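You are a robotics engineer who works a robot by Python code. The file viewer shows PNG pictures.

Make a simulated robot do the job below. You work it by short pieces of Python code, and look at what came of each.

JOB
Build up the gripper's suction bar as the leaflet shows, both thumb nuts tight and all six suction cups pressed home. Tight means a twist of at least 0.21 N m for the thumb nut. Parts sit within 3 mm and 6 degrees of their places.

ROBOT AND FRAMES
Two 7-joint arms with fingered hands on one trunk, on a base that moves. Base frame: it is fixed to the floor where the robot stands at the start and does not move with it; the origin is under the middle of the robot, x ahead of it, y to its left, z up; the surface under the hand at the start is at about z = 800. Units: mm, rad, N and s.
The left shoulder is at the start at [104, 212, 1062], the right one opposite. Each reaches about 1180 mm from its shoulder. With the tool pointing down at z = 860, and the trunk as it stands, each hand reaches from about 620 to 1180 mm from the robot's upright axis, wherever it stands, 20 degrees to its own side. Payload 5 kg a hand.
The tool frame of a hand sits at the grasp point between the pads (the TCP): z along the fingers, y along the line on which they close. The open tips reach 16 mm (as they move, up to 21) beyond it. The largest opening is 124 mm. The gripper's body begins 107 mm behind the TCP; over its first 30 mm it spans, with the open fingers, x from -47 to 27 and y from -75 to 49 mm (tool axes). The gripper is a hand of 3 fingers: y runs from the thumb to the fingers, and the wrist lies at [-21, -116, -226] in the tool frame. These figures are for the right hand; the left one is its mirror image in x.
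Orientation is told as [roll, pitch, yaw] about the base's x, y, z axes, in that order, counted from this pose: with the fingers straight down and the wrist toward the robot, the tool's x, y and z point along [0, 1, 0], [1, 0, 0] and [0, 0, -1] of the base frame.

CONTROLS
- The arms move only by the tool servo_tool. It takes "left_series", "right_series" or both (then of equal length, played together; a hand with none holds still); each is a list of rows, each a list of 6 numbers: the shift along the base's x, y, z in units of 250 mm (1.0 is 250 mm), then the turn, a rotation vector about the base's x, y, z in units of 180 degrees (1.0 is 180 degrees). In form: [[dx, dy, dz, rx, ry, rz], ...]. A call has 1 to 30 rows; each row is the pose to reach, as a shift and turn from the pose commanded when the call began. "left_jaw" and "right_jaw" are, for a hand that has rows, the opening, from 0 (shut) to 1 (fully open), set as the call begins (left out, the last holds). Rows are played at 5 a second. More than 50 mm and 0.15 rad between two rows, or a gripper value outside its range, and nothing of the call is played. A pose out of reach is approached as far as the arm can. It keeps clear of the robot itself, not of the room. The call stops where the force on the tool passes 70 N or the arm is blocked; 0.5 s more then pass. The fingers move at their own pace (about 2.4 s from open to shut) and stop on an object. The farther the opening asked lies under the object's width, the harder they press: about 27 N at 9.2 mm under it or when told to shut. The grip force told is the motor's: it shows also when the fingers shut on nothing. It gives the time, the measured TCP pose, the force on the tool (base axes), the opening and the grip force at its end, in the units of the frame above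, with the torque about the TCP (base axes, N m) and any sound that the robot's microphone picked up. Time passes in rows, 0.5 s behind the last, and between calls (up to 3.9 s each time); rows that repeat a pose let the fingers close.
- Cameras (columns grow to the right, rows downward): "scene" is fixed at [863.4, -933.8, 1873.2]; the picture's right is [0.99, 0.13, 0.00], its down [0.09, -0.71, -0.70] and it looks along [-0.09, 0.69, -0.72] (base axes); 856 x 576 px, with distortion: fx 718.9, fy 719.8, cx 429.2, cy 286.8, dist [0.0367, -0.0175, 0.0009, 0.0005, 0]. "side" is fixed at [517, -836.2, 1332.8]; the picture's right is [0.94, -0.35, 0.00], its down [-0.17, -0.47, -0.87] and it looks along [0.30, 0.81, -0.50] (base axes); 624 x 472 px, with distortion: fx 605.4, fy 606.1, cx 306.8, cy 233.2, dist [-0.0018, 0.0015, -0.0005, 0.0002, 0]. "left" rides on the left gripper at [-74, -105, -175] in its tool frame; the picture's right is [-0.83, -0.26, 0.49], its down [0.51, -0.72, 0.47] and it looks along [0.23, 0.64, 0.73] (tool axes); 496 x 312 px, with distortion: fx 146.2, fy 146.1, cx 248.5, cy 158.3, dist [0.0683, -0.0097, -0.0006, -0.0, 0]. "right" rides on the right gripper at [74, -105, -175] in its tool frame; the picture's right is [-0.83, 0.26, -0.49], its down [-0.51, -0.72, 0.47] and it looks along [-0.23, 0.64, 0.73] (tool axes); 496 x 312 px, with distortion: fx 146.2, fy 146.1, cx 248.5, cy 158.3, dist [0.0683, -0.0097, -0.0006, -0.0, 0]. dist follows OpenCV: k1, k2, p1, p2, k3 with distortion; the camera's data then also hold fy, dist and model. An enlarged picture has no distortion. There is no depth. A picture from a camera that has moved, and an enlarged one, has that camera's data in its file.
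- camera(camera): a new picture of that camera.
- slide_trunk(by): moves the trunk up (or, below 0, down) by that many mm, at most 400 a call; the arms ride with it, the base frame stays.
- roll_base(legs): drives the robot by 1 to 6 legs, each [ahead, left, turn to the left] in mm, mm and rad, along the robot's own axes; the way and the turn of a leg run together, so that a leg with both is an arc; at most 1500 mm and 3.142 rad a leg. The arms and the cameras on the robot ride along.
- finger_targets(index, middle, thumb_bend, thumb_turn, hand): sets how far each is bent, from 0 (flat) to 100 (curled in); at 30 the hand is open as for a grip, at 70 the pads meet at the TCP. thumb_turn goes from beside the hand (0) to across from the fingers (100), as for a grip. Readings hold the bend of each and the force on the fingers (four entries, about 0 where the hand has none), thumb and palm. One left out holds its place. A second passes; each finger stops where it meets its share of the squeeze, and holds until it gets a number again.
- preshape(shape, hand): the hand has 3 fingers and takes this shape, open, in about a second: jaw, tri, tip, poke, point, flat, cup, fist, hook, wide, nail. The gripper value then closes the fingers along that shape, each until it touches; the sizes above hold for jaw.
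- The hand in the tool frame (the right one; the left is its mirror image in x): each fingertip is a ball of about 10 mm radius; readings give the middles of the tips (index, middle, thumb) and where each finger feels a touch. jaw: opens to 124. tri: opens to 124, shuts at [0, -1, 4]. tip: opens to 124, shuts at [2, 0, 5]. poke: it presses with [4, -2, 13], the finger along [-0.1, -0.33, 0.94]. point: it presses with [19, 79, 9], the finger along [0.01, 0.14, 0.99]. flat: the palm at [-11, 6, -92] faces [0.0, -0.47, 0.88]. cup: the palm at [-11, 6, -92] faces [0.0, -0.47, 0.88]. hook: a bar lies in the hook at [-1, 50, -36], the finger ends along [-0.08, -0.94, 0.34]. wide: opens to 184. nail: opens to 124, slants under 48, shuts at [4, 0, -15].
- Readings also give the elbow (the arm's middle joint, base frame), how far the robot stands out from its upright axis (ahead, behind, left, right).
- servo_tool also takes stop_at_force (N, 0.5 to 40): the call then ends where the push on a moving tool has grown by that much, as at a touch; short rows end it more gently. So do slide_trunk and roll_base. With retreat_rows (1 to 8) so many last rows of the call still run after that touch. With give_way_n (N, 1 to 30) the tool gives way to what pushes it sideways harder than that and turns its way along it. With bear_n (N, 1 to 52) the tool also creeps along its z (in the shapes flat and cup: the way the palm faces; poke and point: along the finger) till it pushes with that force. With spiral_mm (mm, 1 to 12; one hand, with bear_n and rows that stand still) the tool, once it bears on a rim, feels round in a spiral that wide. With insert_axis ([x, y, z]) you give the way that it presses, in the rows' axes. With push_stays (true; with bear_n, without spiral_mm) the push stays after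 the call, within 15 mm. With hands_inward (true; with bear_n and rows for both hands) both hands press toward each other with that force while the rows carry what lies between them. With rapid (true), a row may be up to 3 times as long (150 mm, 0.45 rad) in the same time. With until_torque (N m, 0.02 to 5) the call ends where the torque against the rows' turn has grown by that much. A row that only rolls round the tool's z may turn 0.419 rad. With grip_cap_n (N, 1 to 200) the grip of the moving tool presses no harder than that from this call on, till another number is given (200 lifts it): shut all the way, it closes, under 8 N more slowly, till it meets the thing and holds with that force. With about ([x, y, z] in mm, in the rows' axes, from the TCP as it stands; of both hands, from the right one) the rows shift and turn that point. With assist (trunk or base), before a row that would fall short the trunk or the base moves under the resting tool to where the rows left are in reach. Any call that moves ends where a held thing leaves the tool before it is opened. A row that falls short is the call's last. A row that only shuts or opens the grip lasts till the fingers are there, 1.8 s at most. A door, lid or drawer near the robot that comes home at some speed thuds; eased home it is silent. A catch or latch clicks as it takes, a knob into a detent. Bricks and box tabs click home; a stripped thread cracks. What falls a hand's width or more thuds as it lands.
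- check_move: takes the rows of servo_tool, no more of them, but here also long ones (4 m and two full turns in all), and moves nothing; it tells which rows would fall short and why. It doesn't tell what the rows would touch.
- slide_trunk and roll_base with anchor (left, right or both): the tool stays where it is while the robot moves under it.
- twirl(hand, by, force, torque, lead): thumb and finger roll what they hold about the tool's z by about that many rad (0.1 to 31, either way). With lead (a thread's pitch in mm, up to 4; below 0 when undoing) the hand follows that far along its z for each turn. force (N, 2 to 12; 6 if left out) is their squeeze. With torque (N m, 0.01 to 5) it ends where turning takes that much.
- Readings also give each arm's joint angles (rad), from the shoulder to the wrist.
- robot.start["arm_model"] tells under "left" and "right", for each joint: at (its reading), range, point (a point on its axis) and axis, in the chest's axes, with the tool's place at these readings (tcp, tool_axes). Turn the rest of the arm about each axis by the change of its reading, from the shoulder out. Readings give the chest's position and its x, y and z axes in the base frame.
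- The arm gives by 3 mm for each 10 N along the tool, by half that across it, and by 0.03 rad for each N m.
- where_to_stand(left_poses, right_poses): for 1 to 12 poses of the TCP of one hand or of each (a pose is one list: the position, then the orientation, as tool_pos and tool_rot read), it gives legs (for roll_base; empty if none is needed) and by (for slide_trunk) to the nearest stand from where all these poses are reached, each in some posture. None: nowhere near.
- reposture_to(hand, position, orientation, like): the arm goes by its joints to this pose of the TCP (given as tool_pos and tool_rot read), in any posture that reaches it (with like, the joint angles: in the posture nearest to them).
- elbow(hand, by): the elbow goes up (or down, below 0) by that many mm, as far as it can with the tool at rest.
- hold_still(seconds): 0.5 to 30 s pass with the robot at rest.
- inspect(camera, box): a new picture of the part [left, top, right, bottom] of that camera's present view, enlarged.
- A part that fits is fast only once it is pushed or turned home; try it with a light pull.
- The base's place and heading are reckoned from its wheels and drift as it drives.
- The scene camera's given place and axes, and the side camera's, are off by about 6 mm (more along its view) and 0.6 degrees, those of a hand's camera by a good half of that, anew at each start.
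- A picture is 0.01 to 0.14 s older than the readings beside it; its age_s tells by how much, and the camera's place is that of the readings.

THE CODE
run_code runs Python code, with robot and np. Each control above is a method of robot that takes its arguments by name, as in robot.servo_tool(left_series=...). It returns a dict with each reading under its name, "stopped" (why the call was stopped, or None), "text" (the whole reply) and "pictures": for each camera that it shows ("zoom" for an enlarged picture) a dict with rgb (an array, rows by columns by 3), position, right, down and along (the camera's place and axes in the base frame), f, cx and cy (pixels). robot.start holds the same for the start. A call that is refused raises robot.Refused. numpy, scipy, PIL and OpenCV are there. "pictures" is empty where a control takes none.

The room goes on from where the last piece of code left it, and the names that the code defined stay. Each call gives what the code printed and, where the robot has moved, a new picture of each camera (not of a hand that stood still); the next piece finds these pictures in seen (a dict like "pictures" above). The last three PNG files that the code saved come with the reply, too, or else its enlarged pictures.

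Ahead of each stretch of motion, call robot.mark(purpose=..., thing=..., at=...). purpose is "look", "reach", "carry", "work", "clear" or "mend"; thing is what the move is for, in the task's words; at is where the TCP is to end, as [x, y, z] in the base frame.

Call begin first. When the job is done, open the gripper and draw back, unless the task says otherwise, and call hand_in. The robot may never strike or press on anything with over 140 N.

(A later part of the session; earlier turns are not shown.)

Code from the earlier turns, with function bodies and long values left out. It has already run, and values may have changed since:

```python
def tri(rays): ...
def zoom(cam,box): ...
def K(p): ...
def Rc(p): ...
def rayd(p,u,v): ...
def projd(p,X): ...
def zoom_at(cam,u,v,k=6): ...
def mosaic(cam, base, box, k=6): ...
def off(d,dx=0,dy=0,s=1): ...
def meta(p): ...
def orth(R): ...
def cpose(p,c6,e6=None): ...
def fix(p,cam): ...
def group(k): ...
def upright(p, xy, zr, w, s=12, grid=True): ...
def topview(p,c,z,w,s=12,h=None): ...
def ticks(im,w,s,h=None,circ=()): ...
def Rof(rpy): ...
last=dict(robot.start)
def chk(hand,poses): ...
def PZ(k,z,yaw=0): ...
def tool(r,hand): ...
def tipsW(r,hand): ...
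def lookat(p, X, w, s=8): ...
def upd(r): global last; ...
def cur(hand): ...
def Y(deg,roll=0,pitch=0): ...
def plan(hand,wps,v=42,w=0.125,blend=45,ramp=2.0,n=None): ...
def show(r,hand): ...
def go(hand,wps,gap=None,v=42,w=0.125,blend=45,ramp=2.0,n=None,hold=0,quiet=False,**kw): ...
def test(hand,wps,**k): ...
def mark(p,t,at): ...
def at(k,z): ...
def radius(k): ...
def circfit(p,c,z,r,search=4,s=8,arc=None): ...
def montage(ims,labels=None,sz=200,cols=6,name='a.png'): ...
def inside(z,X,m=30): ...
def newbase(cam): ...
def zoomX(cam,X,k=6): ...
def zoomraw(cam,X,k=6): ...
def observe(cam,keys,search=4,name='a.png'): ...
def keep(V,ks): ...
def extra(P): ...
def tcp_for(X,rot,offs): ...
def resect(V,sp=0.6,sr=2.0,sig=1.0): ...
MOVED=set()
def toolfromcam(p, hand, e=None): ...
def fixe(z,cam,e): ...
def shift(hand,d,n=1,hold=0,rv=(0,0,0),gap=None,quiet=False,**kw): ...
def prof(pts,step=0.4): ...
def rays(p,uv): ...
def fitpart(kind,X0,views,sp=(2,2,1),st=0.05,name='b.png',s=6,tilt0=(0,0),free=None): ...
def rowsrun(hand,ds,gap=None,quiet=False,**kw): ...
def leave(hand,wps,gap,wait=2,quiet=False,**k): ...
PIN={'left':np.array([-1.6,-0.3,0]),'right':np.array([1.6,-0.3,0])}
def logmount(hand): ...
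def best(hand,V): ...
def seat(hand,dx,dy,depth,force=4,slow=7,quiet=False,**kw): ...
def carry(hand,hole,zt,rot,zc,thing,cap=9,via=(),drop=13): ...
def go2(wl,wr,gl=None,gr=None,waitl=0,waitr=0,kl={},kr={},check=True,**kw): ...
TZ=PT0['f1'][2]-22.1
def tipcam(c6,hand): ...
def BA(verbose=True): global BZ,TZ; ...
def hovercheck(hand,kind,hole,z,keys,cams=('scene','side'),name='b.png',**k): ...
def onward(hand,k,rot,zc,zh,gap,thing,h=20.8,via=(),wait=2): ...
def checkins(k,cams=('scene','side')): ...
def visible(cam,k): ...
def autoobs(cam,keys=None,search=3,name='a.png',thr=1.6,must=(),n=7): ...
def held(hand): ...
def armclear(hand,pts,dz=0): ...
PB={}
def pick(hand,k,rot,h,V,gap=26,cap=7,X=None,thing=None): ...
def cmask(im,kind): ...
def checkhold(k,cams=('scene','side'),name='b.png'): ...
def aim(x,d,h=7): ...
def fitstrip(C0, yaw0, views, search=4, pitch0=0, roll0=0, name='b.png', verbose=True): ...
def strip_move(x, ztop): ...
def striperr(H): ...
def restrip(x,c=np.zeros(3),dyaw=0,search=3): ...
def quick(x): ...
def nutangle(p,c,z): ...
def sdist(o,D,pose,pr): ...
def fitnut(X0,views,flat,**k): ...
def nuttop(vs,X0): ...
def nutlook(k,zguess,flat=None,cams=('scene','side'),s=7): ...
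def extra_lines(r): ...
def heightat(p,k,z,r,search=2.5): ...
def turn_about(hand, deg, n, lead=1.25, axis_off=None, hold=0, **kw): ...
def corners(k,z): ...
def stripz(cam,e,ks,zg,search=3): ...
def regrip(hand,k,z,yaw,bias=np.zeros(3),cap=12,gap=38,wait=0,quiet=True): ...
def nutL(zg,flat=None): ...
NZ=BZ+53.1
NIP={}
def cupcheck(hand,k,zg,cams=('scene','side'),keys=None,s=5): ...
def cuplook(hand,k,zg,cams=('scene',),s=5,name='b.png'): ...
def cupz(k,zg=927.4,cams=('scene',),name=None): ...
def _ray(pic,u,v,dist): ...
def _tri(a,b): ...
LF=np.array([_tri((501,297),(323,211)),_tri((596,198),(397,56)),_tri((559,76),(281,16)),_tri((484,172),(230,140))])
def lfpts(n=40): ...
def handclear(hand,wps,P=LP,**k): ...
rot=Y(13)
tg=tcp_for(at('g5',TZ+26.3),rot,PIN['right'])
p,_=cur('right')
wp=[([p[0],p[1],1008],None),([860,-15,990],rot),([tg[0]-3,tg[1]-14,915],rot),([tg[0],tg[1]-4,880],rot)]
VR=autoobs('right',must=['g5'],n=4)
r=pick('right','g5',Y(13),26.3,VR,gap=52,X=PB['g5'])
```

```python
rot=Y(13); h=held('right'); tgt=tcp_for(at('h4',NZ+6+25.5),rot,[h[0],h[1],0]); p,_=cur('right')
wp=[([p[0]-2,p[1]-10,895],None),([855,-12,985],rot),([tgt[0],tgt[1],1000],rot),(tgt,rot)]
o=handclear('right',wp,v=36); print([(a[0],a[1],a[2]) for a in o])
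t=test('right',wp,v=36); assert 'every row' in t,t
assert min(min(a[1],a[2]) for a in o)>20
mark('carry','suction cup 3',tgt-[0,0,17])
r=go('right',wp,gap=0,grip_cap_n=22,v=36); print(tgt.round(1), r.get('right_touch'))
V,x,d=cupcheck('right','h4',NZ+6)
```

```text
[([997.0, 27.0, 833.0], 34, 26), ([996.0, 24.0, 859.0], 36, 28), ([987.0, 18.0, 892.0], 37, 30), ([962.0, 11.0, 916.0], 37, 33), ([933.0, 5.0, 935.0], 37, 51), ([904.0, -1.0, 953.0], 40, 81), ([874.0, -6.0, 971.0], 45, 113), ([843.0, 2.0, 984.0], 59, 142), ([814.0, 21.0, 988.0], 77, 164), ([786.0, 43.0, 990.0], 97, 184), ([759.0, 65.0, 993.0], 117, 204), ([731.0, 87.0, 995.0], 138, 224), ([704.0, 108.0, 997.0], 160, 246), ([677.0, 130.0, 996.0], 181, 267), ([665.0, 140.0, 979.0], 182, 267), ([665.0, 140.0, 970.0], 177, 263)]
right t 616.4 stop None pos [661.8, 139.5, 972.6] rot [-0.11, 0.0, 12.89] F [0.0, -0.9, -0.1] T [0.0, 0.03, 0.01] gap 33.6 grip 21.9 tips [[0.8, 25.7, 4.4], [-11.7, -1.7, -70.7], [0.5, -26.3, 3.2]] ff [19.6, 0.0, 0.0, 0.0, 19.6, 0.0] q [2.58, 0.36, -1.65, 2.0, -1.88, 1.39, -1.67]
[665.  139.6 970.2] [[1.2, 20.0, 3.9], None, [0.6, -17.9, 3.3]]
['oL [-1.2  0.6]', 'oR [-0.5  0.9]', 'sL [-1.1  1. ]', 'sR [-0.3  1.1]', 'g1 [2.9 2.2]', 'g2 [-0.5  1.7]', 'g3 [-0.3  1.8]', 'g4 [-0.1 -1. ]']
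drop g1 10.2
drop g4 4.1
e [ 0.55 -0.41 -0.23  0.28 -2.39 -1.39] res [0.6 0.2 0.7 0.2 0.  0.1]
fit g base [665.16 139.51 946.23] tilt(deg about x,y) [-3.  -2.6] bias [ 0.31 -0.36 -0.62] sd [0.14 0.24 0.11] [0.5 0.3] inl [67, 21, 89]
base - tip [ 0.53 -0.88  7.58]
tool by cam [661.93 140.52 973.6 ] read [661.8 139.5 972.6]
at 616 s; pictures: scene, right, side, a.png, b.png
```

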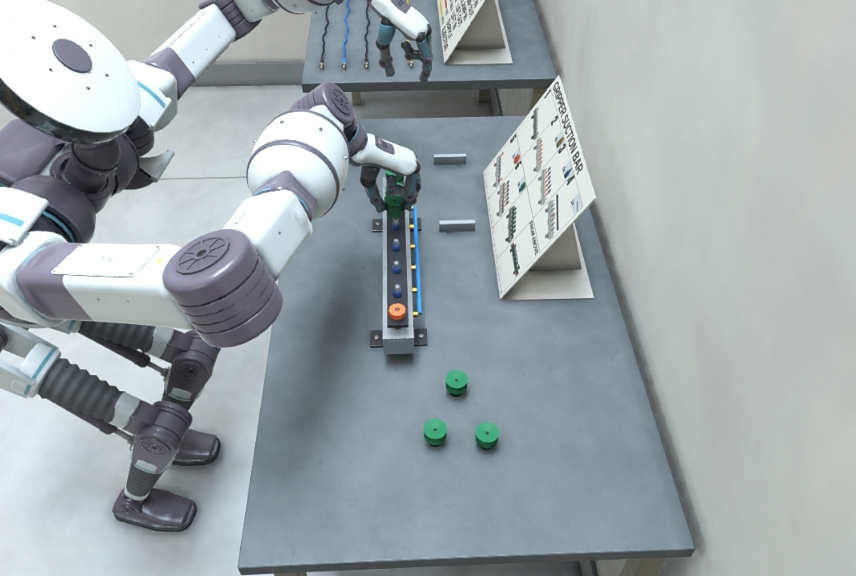

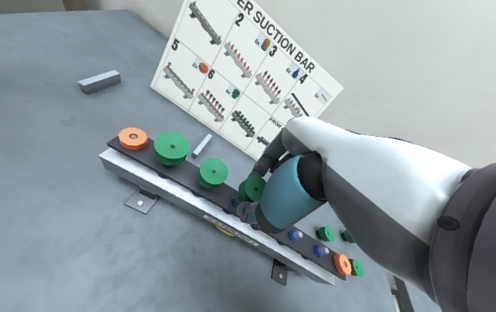

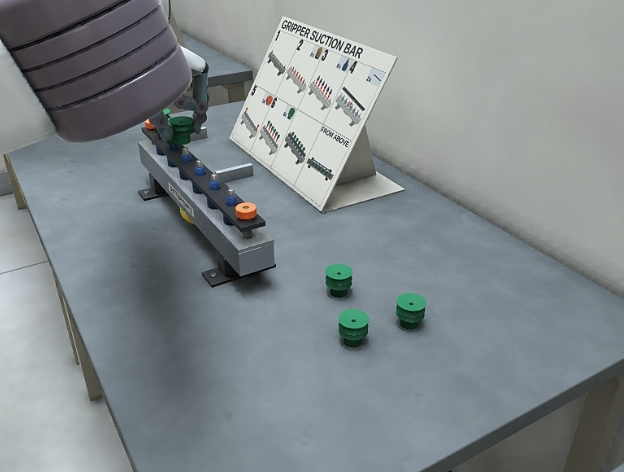

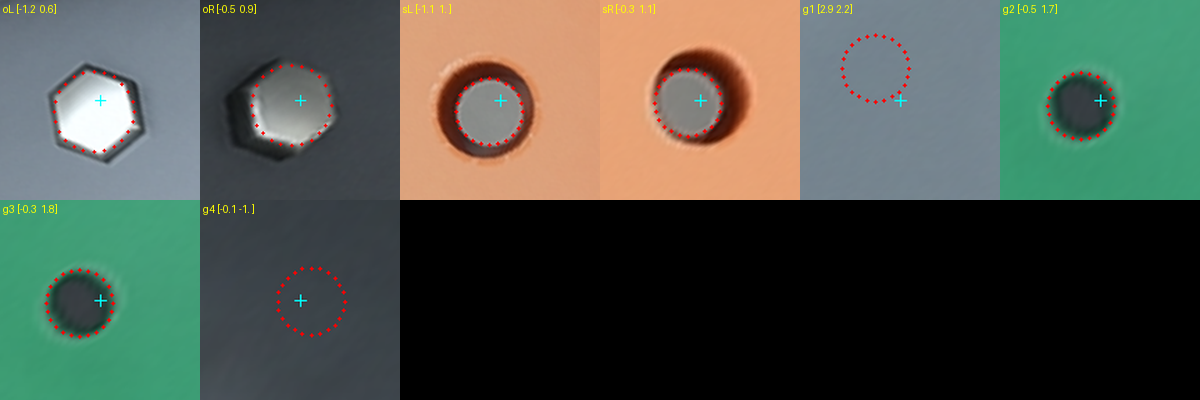

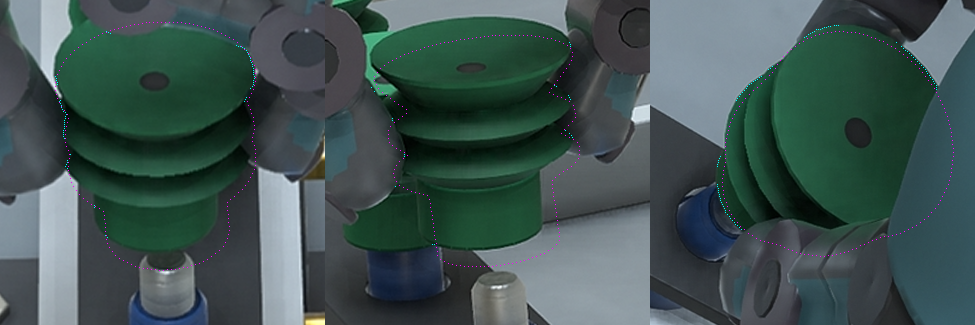

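```python
def cupfit(k,V,x0,s=4,name='b.png'):
    c=np.array([x0[0],x0[1],x0[2]+19]); vs=[zoomX(cm,c) for cm in ('scene','side')]+[fixe(zoomraw('right',c),'right',V['e'])]
    x,_=fitpart('g',list(x0),vs,s=s,sp=(2,2,2),name=name); d=x[:3]-NIP[k]; print('base - tip',d.round(2)); return x,d
x,d=cupfit('h4',V,[662.3,140.3,949.6])
```

```text
fit g base [662.37 141.83 949.4 ] tilt(deg about x,y) [0.2 1.7] bias [0.12 0.16 0.25] sd [0.07 0.12 0.05] [0.2 0.2] inl [130, 193, 136]
base - tip [-2.25  1.44 10.74]
at 616 s; pictures: b.png
```

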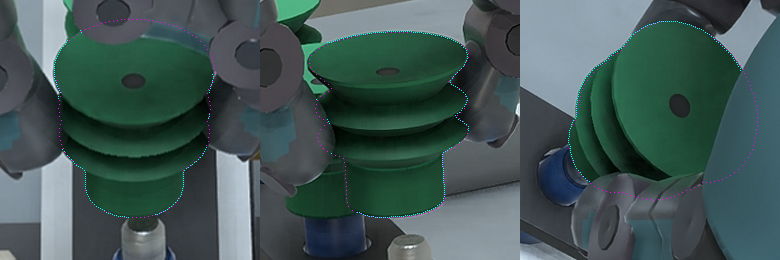

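```python
def cupdown(k,d,thing):
    p,_=cur('right'); D=d[2]+10
    mark('carry',thing,p+[-d[0],-d[1],-D])
    n=int(np.ceil(D/3)); zs=np.linspace(0,D,n+1)[1:]
    r=rowsrun('right',[(-d[0]*min(1,(i+1)/2),-d[1]*min(1,(i+1)/2),-z) for i,z in enumerate(zs)],stop_at_force=6)
    print(extra_lines(r)[1:]); xx=cupz(k,zg=929.5,name='a.png'); return r,xx
def cuppress(k,thing):
    p,_=cur('right'); mark('work',thing,p+[0,0,-4])
    r=rowsrun('right',[(0,0,0)]*6,bear_n=20); print(extra_lines(r)[1:]); xx=cupz(k,name='b.png'); return r,xx
r,xx=cupdown('h4',d,'suction cup 3')
if r['stopped'] is None and xx[2]<931.5:
    r,xx=cuppress('h4','suction cup 3')
    xx=cupz('h4',cams=('scene','side'),name='c.png')
```

```text
right t 618.3 stop None pos [664.8, 138.0, 950.0] rot [0.06, -0.23, 12.83] F [-2.0, -0.3, 1.8] T [0.01, -0.12, 0.0] gap 33.0 grip 21.8 tips [[0.6, 25.2, 5.6], [-11.7, -1.7, -70.7], [0.5, -26.3, 3.2]] ff [19.3, 0.0, 0.1, 0.0, 21.1, 0.0] q [2.56, 0.36, -1.67, 2.0, -1.92, 1.37, -1.66]
['heard: snap']
fit g base [664.65 140.39 927.46] tilt(deg about x,y) [-0.5  0.5] bias [0.16] sd [0.08 0.05 0.18] [0.5 0.2] inl [188]
h4 base - tip [  0.03  -0.   -11.2 ]
right t 619.6 stop None pos [664.8, 137.7, 949.8] rot [0.06, -0.46, 12.66] F [-2.6, -1.3, 19.6] T [0.01, -0.01, -0.02] gap 33.4 grip 22.6 tips [[0.6, 25.2, 5.6], [-11.7, -1.7, -70.7], [0.5, -26.3, 3.2]] ff [20.8, 0.0, 0.1, 0.0, 23.2, 0.0] q [2.55, 0.36, -1.67, 2.01, -1.93, 1.37, -1.65]
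[]
fit g base [664.63 140.39 927.31] tilt(deg about x,y) [-0.7  0. ] bias [0.2] sd [0.08 0.05 0.17] [0.5 0.2] inl [199]
h4 base - tip [ 1.000e-02  0.000e+00 -1.134e+01]
fit g base [664.58 140.38 927.69] tilt(deg about x,y) [0.1 0.4] bias [0.13 0.17] sd [0.05 0.05 0.06] [0.3 0.1] inl [188, 260]
h4 base - tip [-5.000e-02 -1.000e-02 -1.097e+01]
at 620 s; pictures: scene, right, side, a.png, b.png, c.png
```

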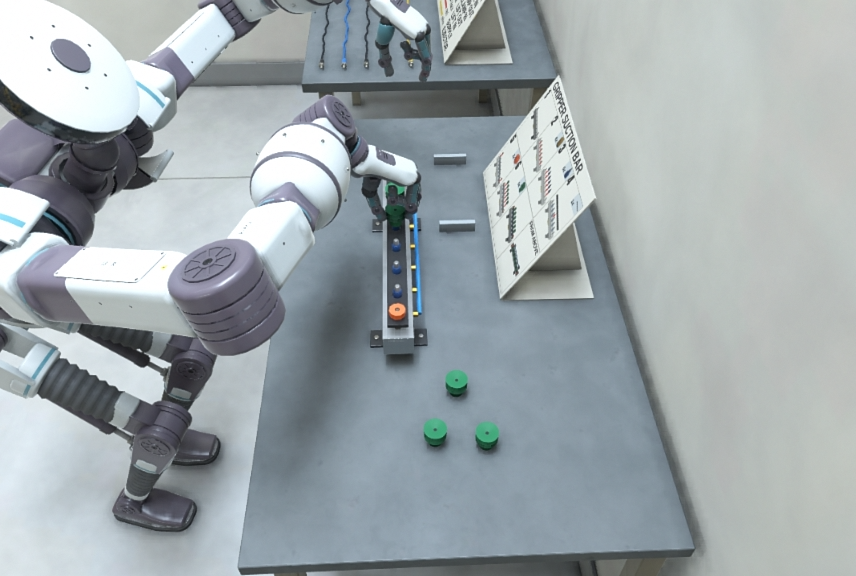

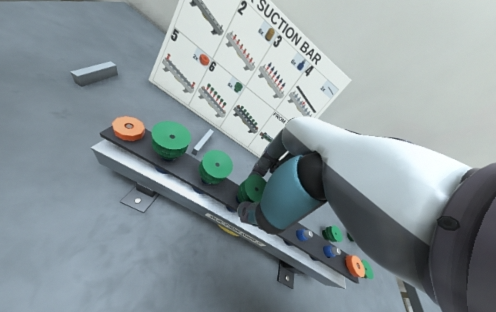

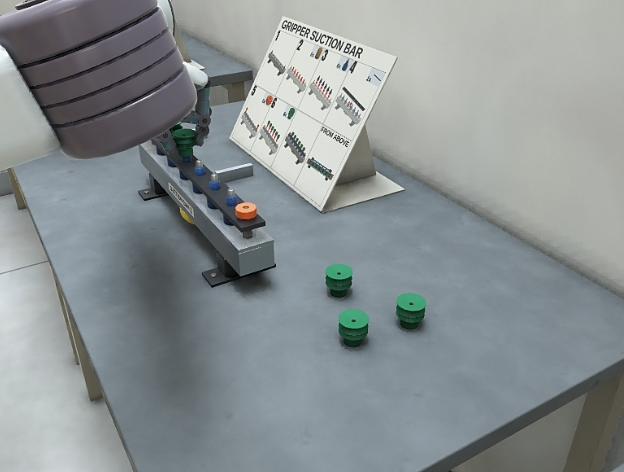

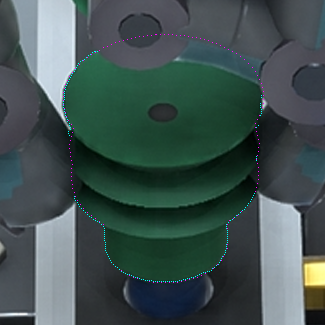

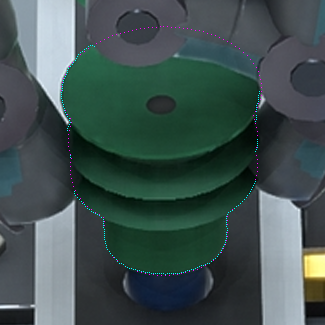

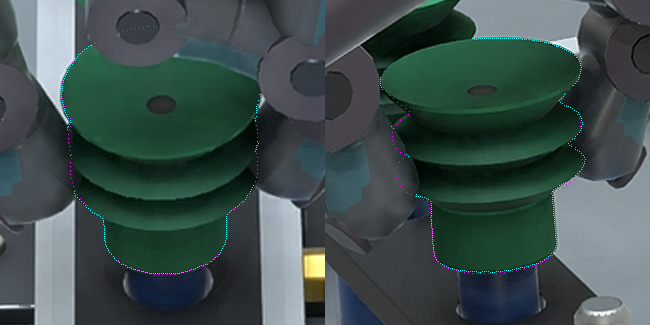

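```python
def cuppull(k,thing):
    p,_=cur('right'); F=np.array(last['right_force']) if 'right_force' in last else None
    mark('work',thing,p+[0,0,2])
    r=rowsrun('right',[(0,0,4),(0,0,8),(0,0,11),(0,0,12.7),(0,0,12.7),(0,0,12.7)])
    print(r.get('right_mean force'),extra_lines(r)[1:]); xx=cupz(k,name='b.png'); return r,xx
r,xx=cuppull('h4','suction cup 3')
if r['right_mean force'][2]<-2 and xx[2]<928.1:
    r=onward('right','g2',Y(10),1005,880,56,'suction cup 4',h=26.3,wait=3)
    VR=autoobs('right',must=['g2'],n=4)
    for k in ('h4','h5','h6'): cupz(k,cams=('scene','side'))
```

```text
right t 620.9 stop None pos [664.7, 140.2, 950.8] rot [-0.06, -0.23, 12.89] F [-1.6, 0.0, -2.4] T [0.02, -0.12, 0.01] gap 32.5 grip 22.3 tips [[0.6, 25.2, 5.6], [-11.7, -1.7, -70.7], [0.5, -26.3, 3.2]] ff [19.5, 0.0, 0.0, 0.1, 20.6, 0.0] q [2.56, 0.36, -1.67, 2.01, -1.92, 1.38, -1.66]
[-1.31, 0.16, -2.05] []
fit g base [664.6  140.39 927.36] tilt(deg about x,y) [-0.5  0.1] bias [0.18] sd [0.09 0.05 0.18] [0.5 0.2] inl [198]
h4 base - tip [ -0.02   0.   -11.29]
right t 625.8 stop None pos [820.5, -165.4, 880.8] rot [0.17, 0.0, 10.26] F [0.0, 0.0, -0.9] T [-0.01, 0.03, 0.01] gap 56.3 grip 0.1 tips [[0.1, 37.6, 4.6], [-12.5, -4.1, -56.5], [-0.3, -38.6, 3.8]] ff [0.1, 0.0, 0.1, 0.0, 0.0, 0.1] q [2.42, 0.87, -1.72, 1.86, -1.96, 1.1, -2.21]
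['g2 [1.  2.3]', 'sR [1.4 1.9]', 'g3 [1.2 2.8]']
e [-1.33 -1.68  0.47  1.29 -1.33  1.14] res [0.4 0.2 0.3]
fit g base [664.61 140.39 927.68] tilt(deg about x,y) [-0.   0.1] bias [0.06 0.  ] sd [0.08 0.05 0.17] [0.5 0.2] inl [283, 0]
h4 base - tip [-1.000e-02 -0.000e+00 -1.097e+01]
fit g base [654.17 201.77 928.55] tilt(deg about x,y) [1.5 0.4] bias [0.09 0.  ] sd [0.1  0.05 0.36] [0.9 0.2] inl [213, 0]
h5 base - tip [  0.21   0.   -10.11]
fit g base [643.6  263.01 927.32] tilt(deg about x,y) [-0.4 -0. ] bias [0.11 0.  ] sd [0.1  0.05 0.18] [0.6 0.2] inl [263, 0]
h6 base - tip [ -0.14   0.   -11.34]
at 626 s; pictures: scene, right, side, b.png, a.png
```

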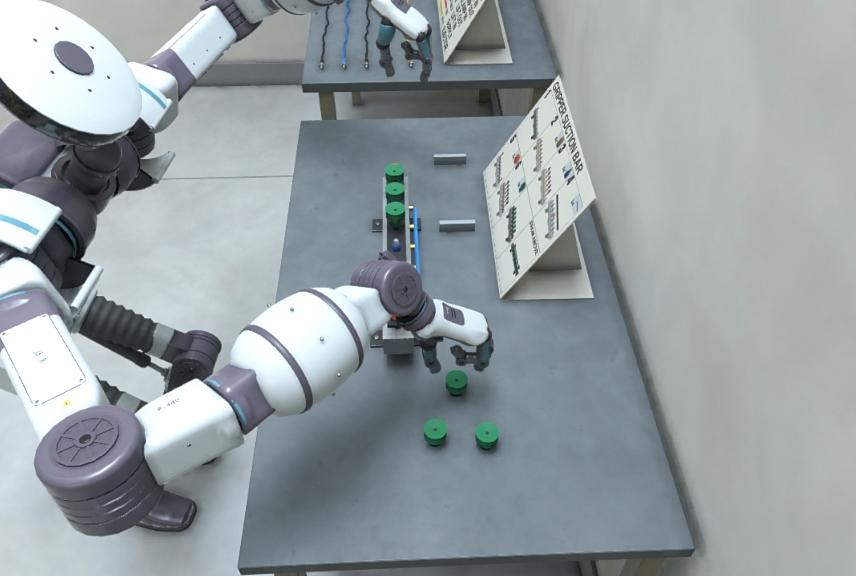

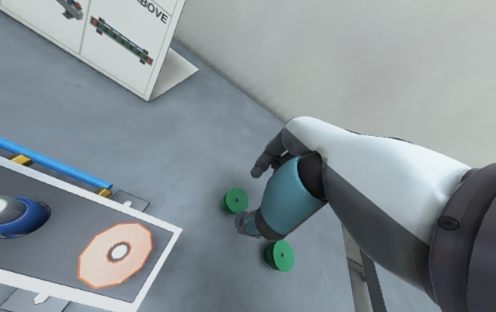

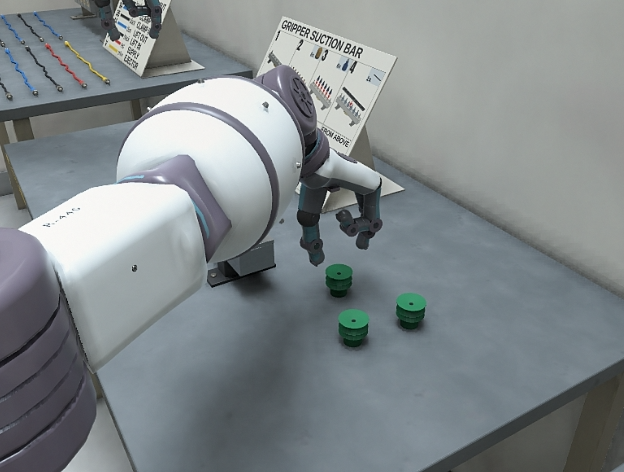

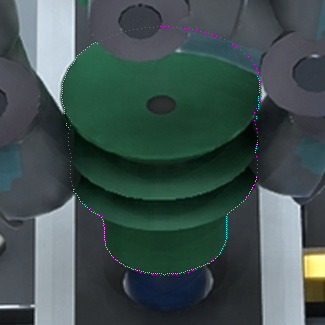

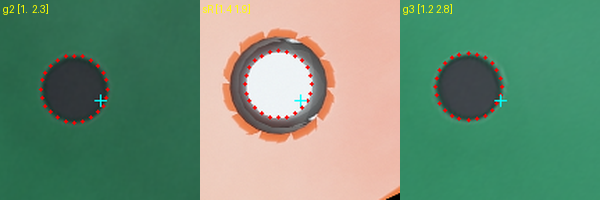

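```python
armclear('right',[np.array([704.6,-94.5,932]),NIP['h1']],dz=-55)
r=pick('right','g2',Y(10),26.3,VR,gap=52,X=PB['g2'])
assert 30<r['right_gap']<37 if 'right_gap' in r else True
print([k for k in r if k.startswith('right')])
```

```text
elbow [ 435.6 -551.5 1061.8] wrist [ 710. -207. 1052.] [(1.0, 165.0), (1.0, 200.0)]
tool by cam [ 820.39 -165.4   880.95] read [ 820.5 -165.4  880.8]
d [  0.28   2.75 -54.24]
right t 629.0 stop None pos [821.6, -161.1, 828.2] rot [0.17, 0.0, 9.63] F [-0.2, -0.9, 1.0] T [0.01, -0.01, 0.01] gap 31.6 grip 7.3 tips [[0.0, 25.9, 4.6], [-11.3, -4.6, -68.3], [0.0, -27.5, 3.8]] ff [6.2, 0.0, 0.0, 0.0, 6.1, 0.0] q [2.35, 0.86, -1.76, 1.86, -2.05, 1.05, -2.14]
[[0.3, 19.1, 5.2], None, [-1.5, -18.5, 3.7]]
['right_tool_pos', 'right_tool_rot', 'right_ft_force', 'right_mean force', 'right_wrist_torque', 'right_finger_gap', 'right_gripper_force', 'right_shape', 'right_bend', 'right_finger forces', 'right_fingertips', 'right_touch', 'right_joint angles', 'right_elbow', "right joints allow a turn about the tool's z of"]
at 629 s; pictures: scene, right, side
```

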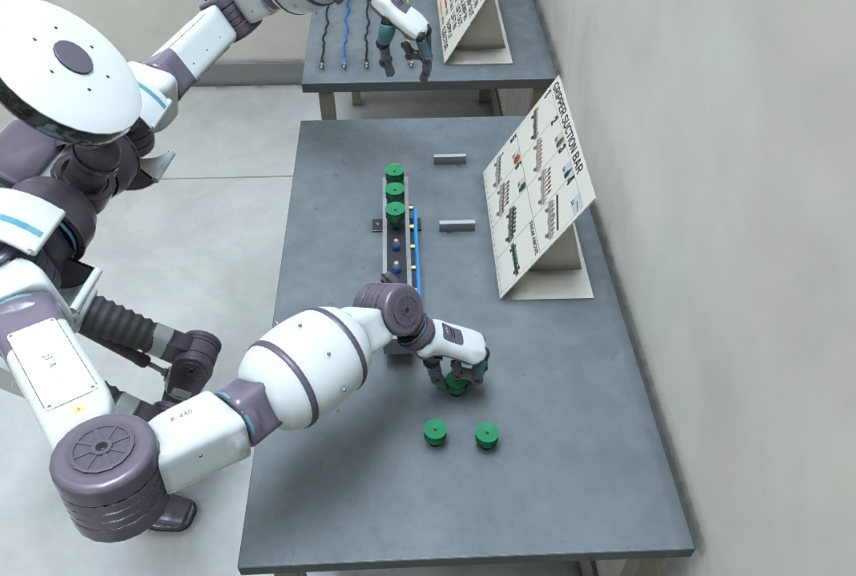

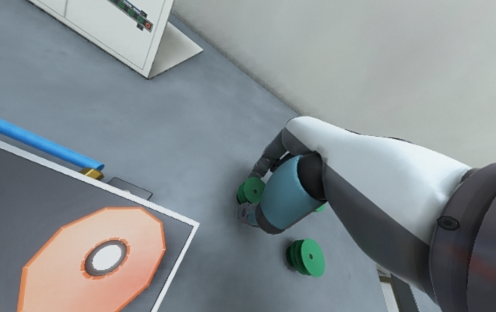

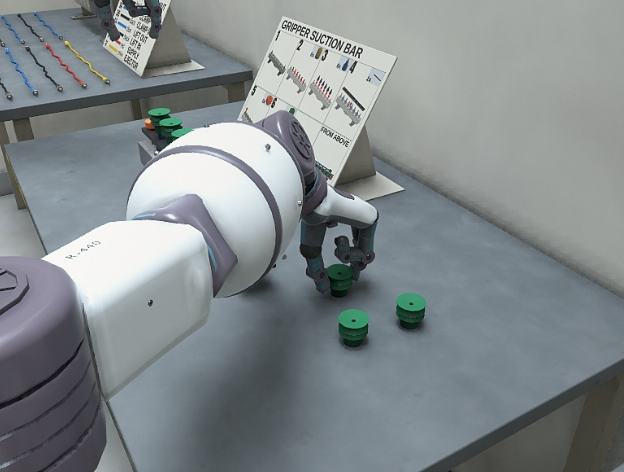

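```python
def cupcheck2(k,hz,keys=('oL','oR','sL','sR','g3','g4')):
    V=autoobs('right',[q for q in keys if q not in MOVED or q[0]!='g'],name='a.png')
    pe=best('right',V); x,d=cupfit(k,V,[pe[0],pe[1],pe[2]-hz],s=4); return V,x,d
r=carry('right','h3',NZ+6+27.5,Y(11),997,'suction cup 4',cap=22,drop=17)
V,x,d=cupcheck2('h3',27)
```

```text
right t 632.5 stop None pos [675.2, 78.5, 971.7] rot [0.06, 0.34, 10.94] F [-0.3, 1.1, -0.2] T [-0.01, 0.0, -0.03] gap 31.6 grip 21.6 tips [[1.8, 25.0, 5.0], [-12.4, -2.1, -70.1], [0.6, -25.8, 3.3]] ff [21.1, 0.0, 0.0, 0.1, 21.0, 0.0] q [2.57, 0.49, -1.65, 2.05, -1.89, 1.39, -1.72]
[675.3  79.2 972.2] [[2.1, 19.7, 5.4], None, [-0.5, -18.5, 2.9]]
['oL [-0.1 -0.9]', 'oR [-0.2  0.9]', 'sL [-0.5 -1.3]', 'sR [-0.8  1.9]', 'g3 [-1.   2.5]', 'g4 [-1.6  2.6]']
e [-0.21  0.19  1.55  0.27 -0.68 -0.28] res [1.  0.1 0.3 0.4 0.3 0.3]
tool by cam [675.04  78.3  972.04] read [675.2  78.5 971.7]
fit g base [674.82  78.11 944.45] tilt(deg about x,y) [-0.2  1. ] bias [0.21 0.   0.16] sd [0.07 0.12 0.06] [0.2 0.2] inl [154, 170, 133]
base - tip [-0.26 -1.25  5.79]
at 633 s; pictures: scene, right, side, a.png, b.png
```

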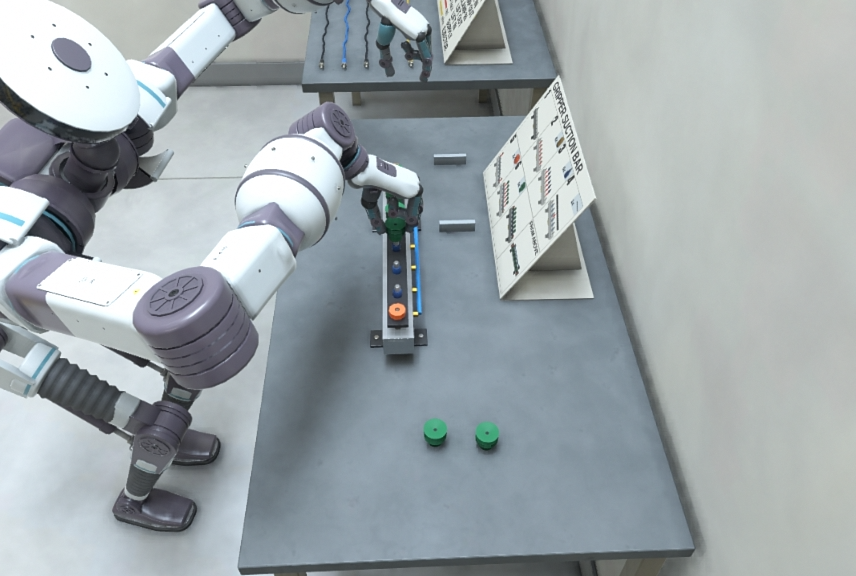

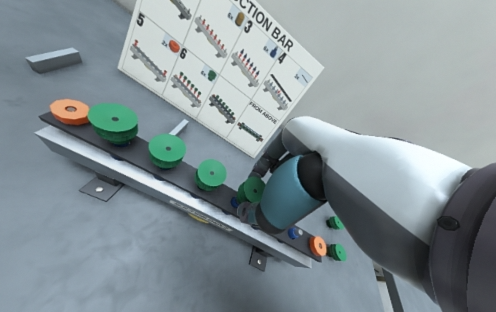

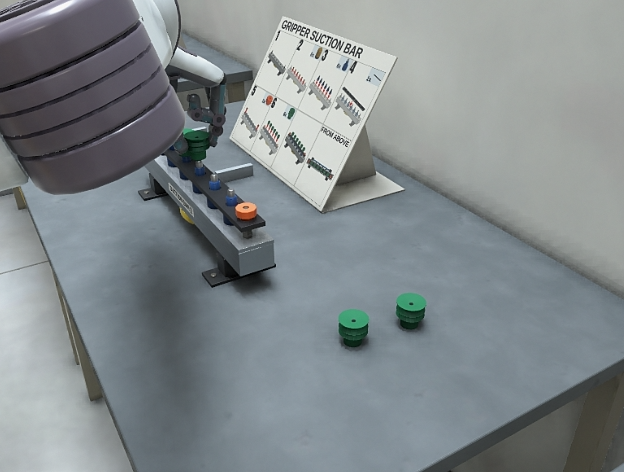

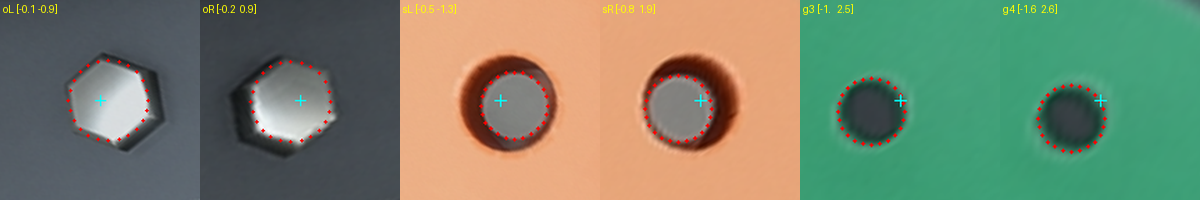

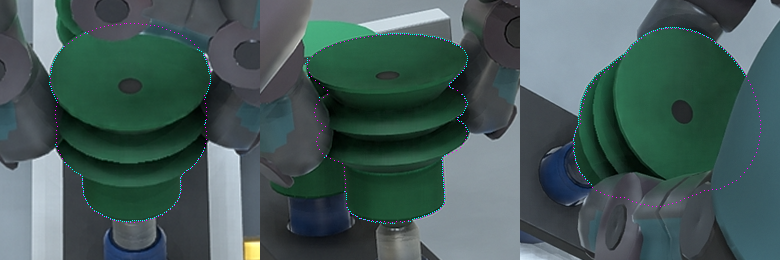

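```python
def cuppull(k,thing,F):
    p,_=cur('right'); mark('work',thing,p+[0,0,2])
    up=(F+4.5)/1.85
    r=rowsrun('right',[(0,0,up*u) for u in (.32,.64,.87,1,1,1)])
    print(r.get('right_mean force'),extra_lines(r)[1:]); xx=cupz(k,name='c.png'); return r,xx
r,xx=cupdown('h3',d,'suction cup 4')
if r['stopped'] is None and xx[2]<931.5:
    r,xx=cuppress('h3','suction cup 4')
    if xx[2]<928.1: r,xx=cuppull('h3','suction cup 4',r['right_ft_force'][2])
```

```text
right t 634.1 stop None pos [674.3, 80.0, 955.6] rot [0.06, 0.29, 10.94] F [-0.2, 0.2, -0.2] T [-0.01, -0.02, 0.0] gap 31.6 grip 21.8 tips [[1.8, 25.0, 5.0], [-12.4, -2.1, -70.1], [0.6, -25.8, 3.3]] ff [21.3, 0.1, 0.1, 0.1, 20.9, 0.0] q [2.55, 0.48, -1.66, 2.05, -1.92, 1.38, -1.7]
[]
fit g base [674.57  79.35 929.33] tilt(deg about x,y) [-0.7  0.5] bias [0.14] sd [0.09 0.05 0.18] [0.5 0.2] inl [204]
h3 base - tip [-0.52 -0.   -9.33]
right t 635.5 stop None pos [675.0, 79.6, 953.0] rot [0.23, -0.23, 10.94] F [1.1, -1.7, 20.7] T [0.0, -0.1, -0.06] gap 31.5 grip 21.8 tips [[0.8, 24.9, 5.7], [-12.4, -2.1, -70.1], [-1.7, -26.6, 3.0]] ff [24.2, 0.0, 0.0, 0.1, 23.1, 0.0] q [2.54, 0.49, -1.66, 2.06, -1.94, 1.38, -1.69]
['heard: snap']
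fit g base [674.99  79.35 927.64] tilt(deg about x,y) [-0.1 -0.1] bias [0.15] sd [0.09 0.05 0.18] [0.5 0.2] inl [191]
h3 base - tip [ -0.1    0.   -11.01]
right t 636.8 stop None pos [674.3, 79.3, 955.2] rot [0.0, 0.23, 10.94] F [0.6, -3.1, -5.4] T [0.0, -0.09, -0.01] gap 30.2 grip 22.1 tips [[0.8, 24.9, 5.7], [-12.4, -2.1, -70.1], [-1.7, -26.6, 3.0]] ff [20.7, 0.1, 0.0, 0.0, 20.4, 0.0] q [2.54, 0.48, -1.66, 2.06, -1.93, 1.39, -1.7]
[1.01, -1.77, -4.16] []
fit g base [674.96  79.35 927.73] tilt(deg about x,y) [0.1 0. ] bias [0.13] sd [0.09 0.05 0.18] [0.5 0.2] inl [210]
h3 base - tip [ -0.13   0.   -10.93]
at 637 s; pictures: scene, right, side, a.png, b.png, c.png
```

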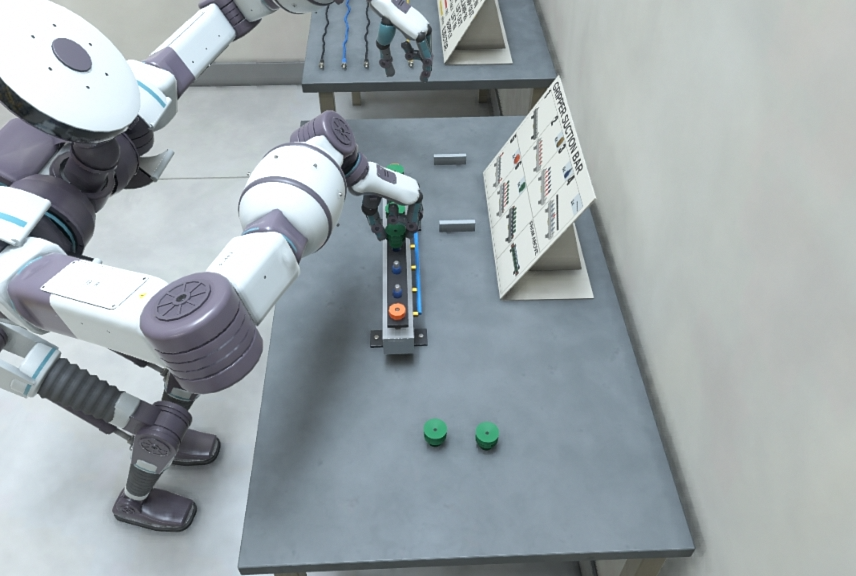

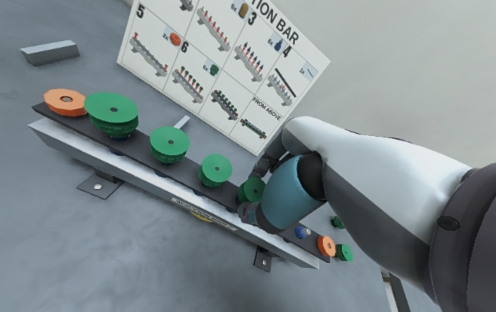

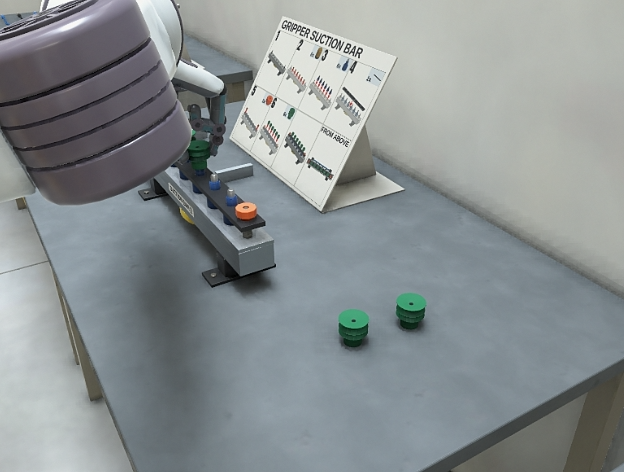

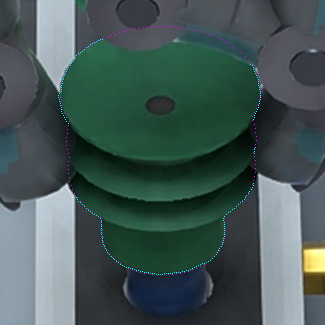

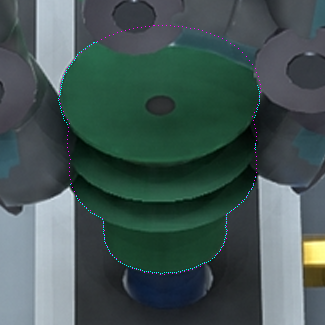

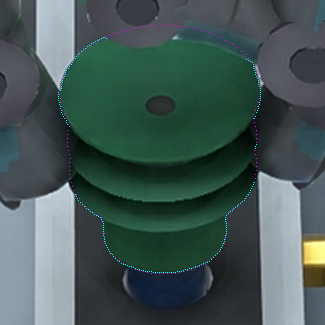

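```python
r=onward('right','g3',Y(28),1008,880,56,'suction cup 5',h=26.3,wait=3)
VR=autoobs('right',must=['g3'],n=4)
armclear('right',[np.array([704.6,-94.5,932]),NIP['h1']],dz=-55)
p,R=tool(last,'right'); print(p+R@np.array([74,-105,-175.]))
```

```text
right t 642.9 stop None pos [795.1, -268.3, 881.9] rot [-0.11, -0.06, 28.19] F [-0.2, 0.0, 0.2] T [0.01, 0.0, 0.01] gap 55.6 grip 0.1 tips [[-0.1, 37.2, 5.3], [-13.7, -4.8, -56.9], [0.5, -39.1, 4.3]] ff [0.0, 0.0, 0.0, 0.1, 0.0, 0.0] q [2.35, 1.09, -1.64, 1.84, -1.7, 0.98, -2.82]
['g3 [ 0.5 -0.7]', 'sR [ 0.8 -0.1]', 'oR [ 0.5 -0.5]']
e [-0.54  0.33 -0.36 -1.2   0.34  0.16] res [0.2 0.8 0.7]
elbow [ 356.8 -618.9 1038.6] wrist [ 702. -341. 1053.] [(1.0, 275.0), (1.0, 320.0)]
[ 667.27790275 -252.45227833 1056.64656269]
at 643 s; pictures: scene, right, side, a.png
```

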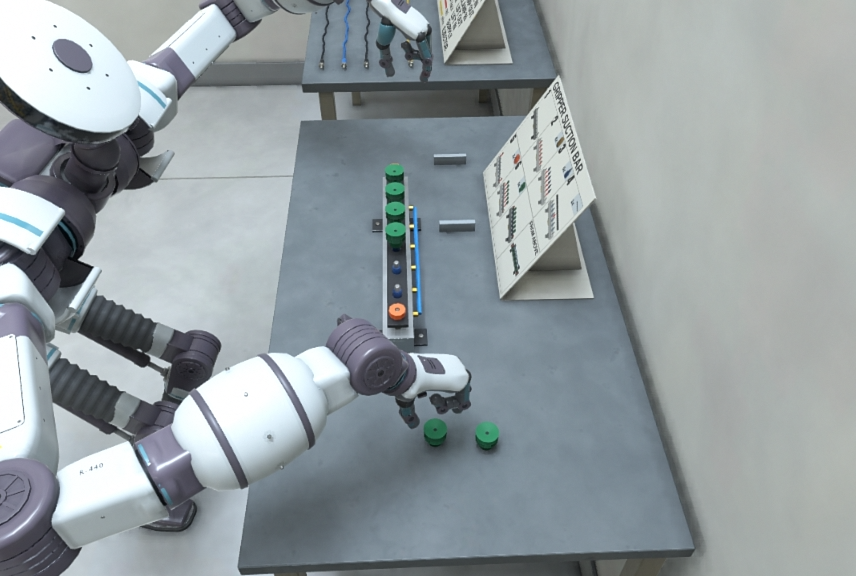

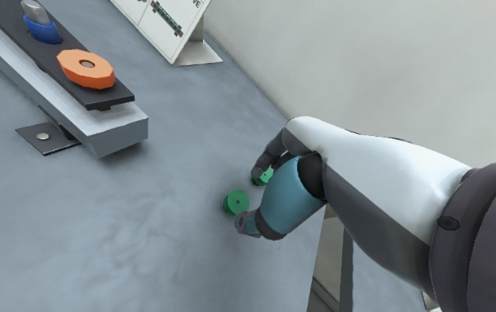

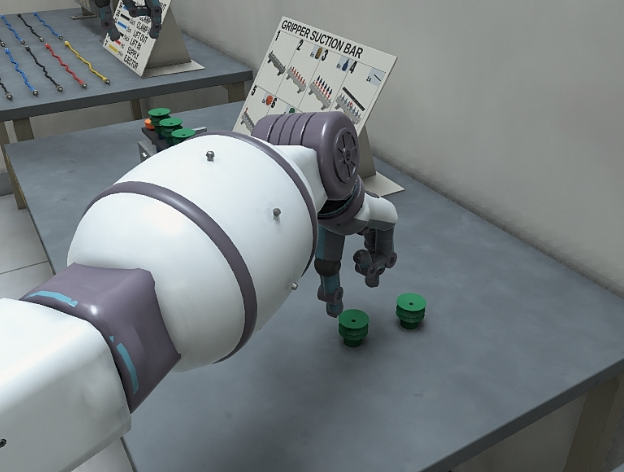

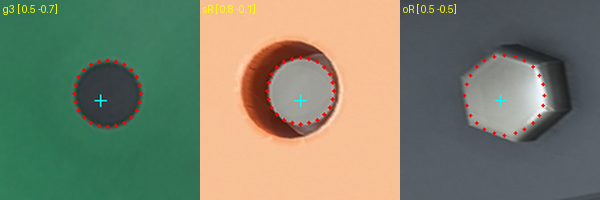

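```python
r=pick('right','g3',Y(28),26.3,VR,gap=52,X=PB['g3'])
assert 30<r['right_finger_gap']<37
hz=r['right_tool_pos'][2]-TZ
r=carry('right','h2',NZ+6+hz,Y(12),997,'suction cup 5',cap=22,drop=17)
V,x,d=cupcheck2('h2',hz)
```

```text
tool by cam [ 794.63 -268.88  882.45] read [ 795.1 -268.3  881.9]
d [  0.29  -0.87 -55.62]
right t 646.1 stop None pos [796.2, -270.4, 826.5] rot [-0.17, -0.06, 28.19] F [-0.2, 0.9, -0.1] T [-0.02, -0.01, 0.02] gap 33.3 grip 6.8 tips [[2.5, 22.9, 5.2], [-11.9, -4.6, -68.3], [0.0, -30.6, 2.8]] ff [6.4, 0.0, 0.0, 0.1, 6.4, 0.1] q [2.28, 1.09, -1.68, 1.84, -1.76, 0.89, -2.8]
[[0.4, 15.8, 4.8], None, [1.4, -21.9, 2.4]]
right t 649.7 stop None pos [685.4, 18.5, 970.8] rot [0.06, 0.17, 12.03] F [0.6, 0.3, 0.2] T [-0.01, 0.01, 0.0] gap 31.0 grip 21.8 tips [[2.5, 22.9, 5.2], [-12.2, -3.4, -71.0], [1.2, -29.5, 3.4]] ff [20.1, 0.0, 0.1, 0.1, 20.1, 0.1] q [2.54, 0.62, -1.64, 2.09, -1.9, 1.36, -1.82]
[687.   17.8 970.8] [[1.5, 16.9, 4.6], None, [0.8, -21.9, 3.2]]
['oL [0.1 0.4]', 'oR [ 0.7 -0.6]', 'sL [0.3 1.3]']
e [ 0.03  0.1  -1.07  0.92  0.11 -0.59] res [0.6 0.4 0.6]
tool by cam [685.9   18.31 970.93] read [685.4  18.5 970.8]
fit g base [683.95  19.05 945.49] tilt(deg about x,y) [ 0.7 -0. ] bias [0.08 0.15 0.21] sd [0.07 0.12 0.06] [0.2 0.2] inl [144, 176, 133]
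base - tip [-1.53  1.06  6.83]
at 650 s; pictures: scene, right, side, a.png, b.png
```

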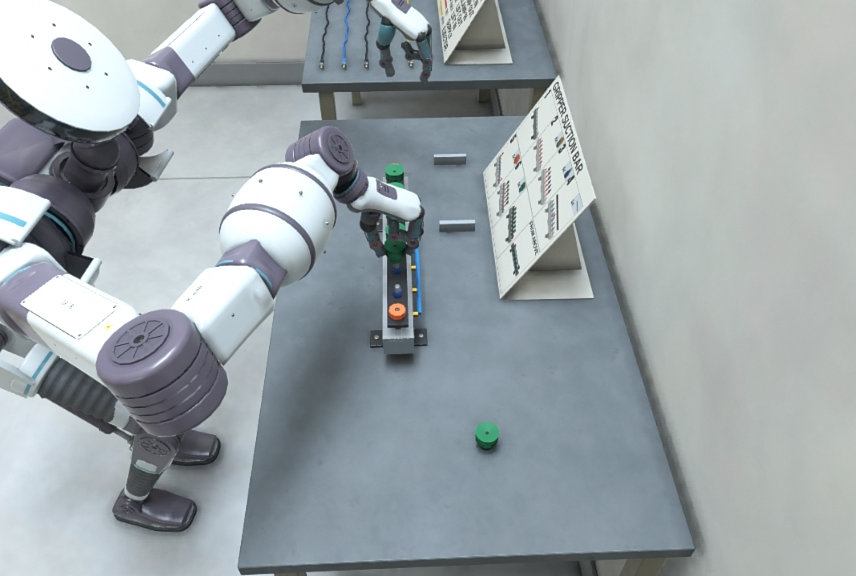

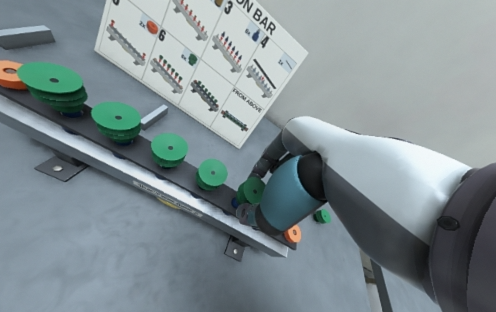

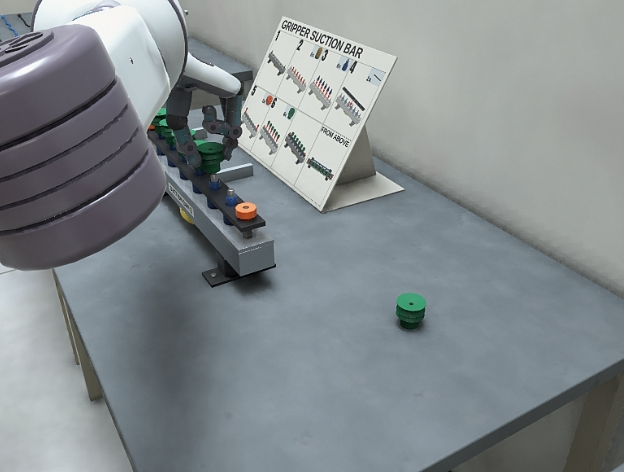

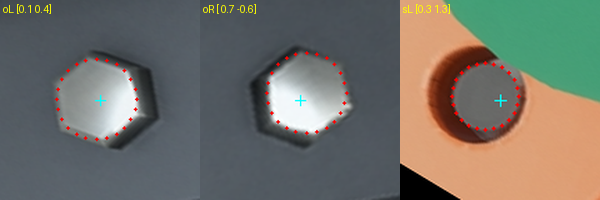

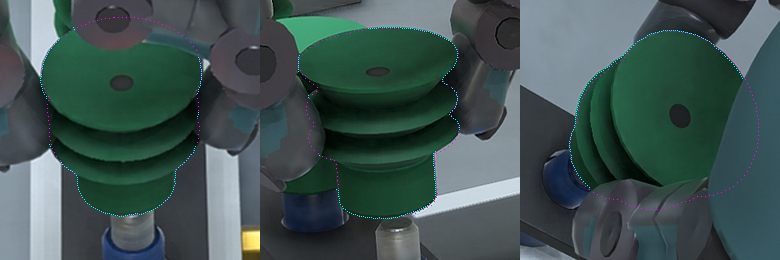

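```python
r,xx=cupdown('h2',d,'suction cup 5')
if r['stopped'] is None and xx[2]<931.5:
    r,xx=cuppress('h2','suction cup 5')
    if xx[2]<928.1: r,xx=cuppull('h2','suction cup 5',r['right_ft_force'][2])
```

```text
right t 651.2 stop None pos [687.8, 18.7, 953.7] rot [-0.06, 0.0, 11.57] F [-0.4, -0.4, 0.7] T [-0.03, 0.02, 0.0] gap 30.8 grip 22.1 tips [[2.5, 22.9, 5.2], [-12.2, -3.4, -71.0], [1.2, -29.5, 3.4]] ff [19.8, 0.0, 0.1, 0.0, 20.5, 0.0] q [2.52, 0.62, -1.65, 2.09, -1.93, 1.36, -1.81]
[]
fit g base [685.88  17.98 929.09] tilt(deg about x,y) [ 0.4 -0.2] bias [0.16] sd [0.09 0.05 0.19] [0.5 0.2] inl [195]
h2 base - tip [ 0.4   0.   -9.56]
right t 652.7 stop None pos [687.7, 17.2, 950.7] rot [0.11, -0.17, 11.63] F [-3.1, -2.6, 20.0] T [0.02, 0.1, -0.03] gap 31.4 grip 21.7 tips [[2.5, 22.9, 5.2], [-12.2, -3.4, -71.0], [-0.3, -29.3, 3.4]] ff [20.7, 0.1, 0.1, 0.0, 23.7, 0.0] q [2.51, 0.62, -1.65, 2.1, -1.95, 1.35, -1.8]
['heard: snap']
fit g base [685.47  17.98 927.65] tilt(deg about x,y) [-0. -0.] bias [0.17] sd [0.09 0.05 0.19] [0.5 0.2] inl [195]
h2 base - tip [-1.000e-02  0.000e+00 -1.101e+01]
right t 654.0 stop None pos [689.6, 17.7, 952.2] rot [-0.06, 0.06, 11.63] F [-1.3, -0.6, -4.6] T [0.0, -0.04, 0.02] gap 30.4 grip 21.9 tips [[1.4, 21.9, 5.9], [-12.2, -3.4, -71.0], [1.2, -28.4, 4.7]] ff [19.2, 0.1, 0.0, 0.1, 20.1, 0.0] q [2.52, 0.62, -1.64, 2.1, -1.94, 1.36, -1.81]
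[-0.63, 0.24, -4.52] []
fit g base [685.46  17.98 927.72] tilt(deg about x,y) [0.2 0.1] bias [0.15] sd [0.09 0.05 0.19] [0.5 0.2] inl [198]
h2 base - tip [ -0.02   0.   -10.94]
at 654 s; pictures: scene, right, side, a.png, b.png, c.png
```

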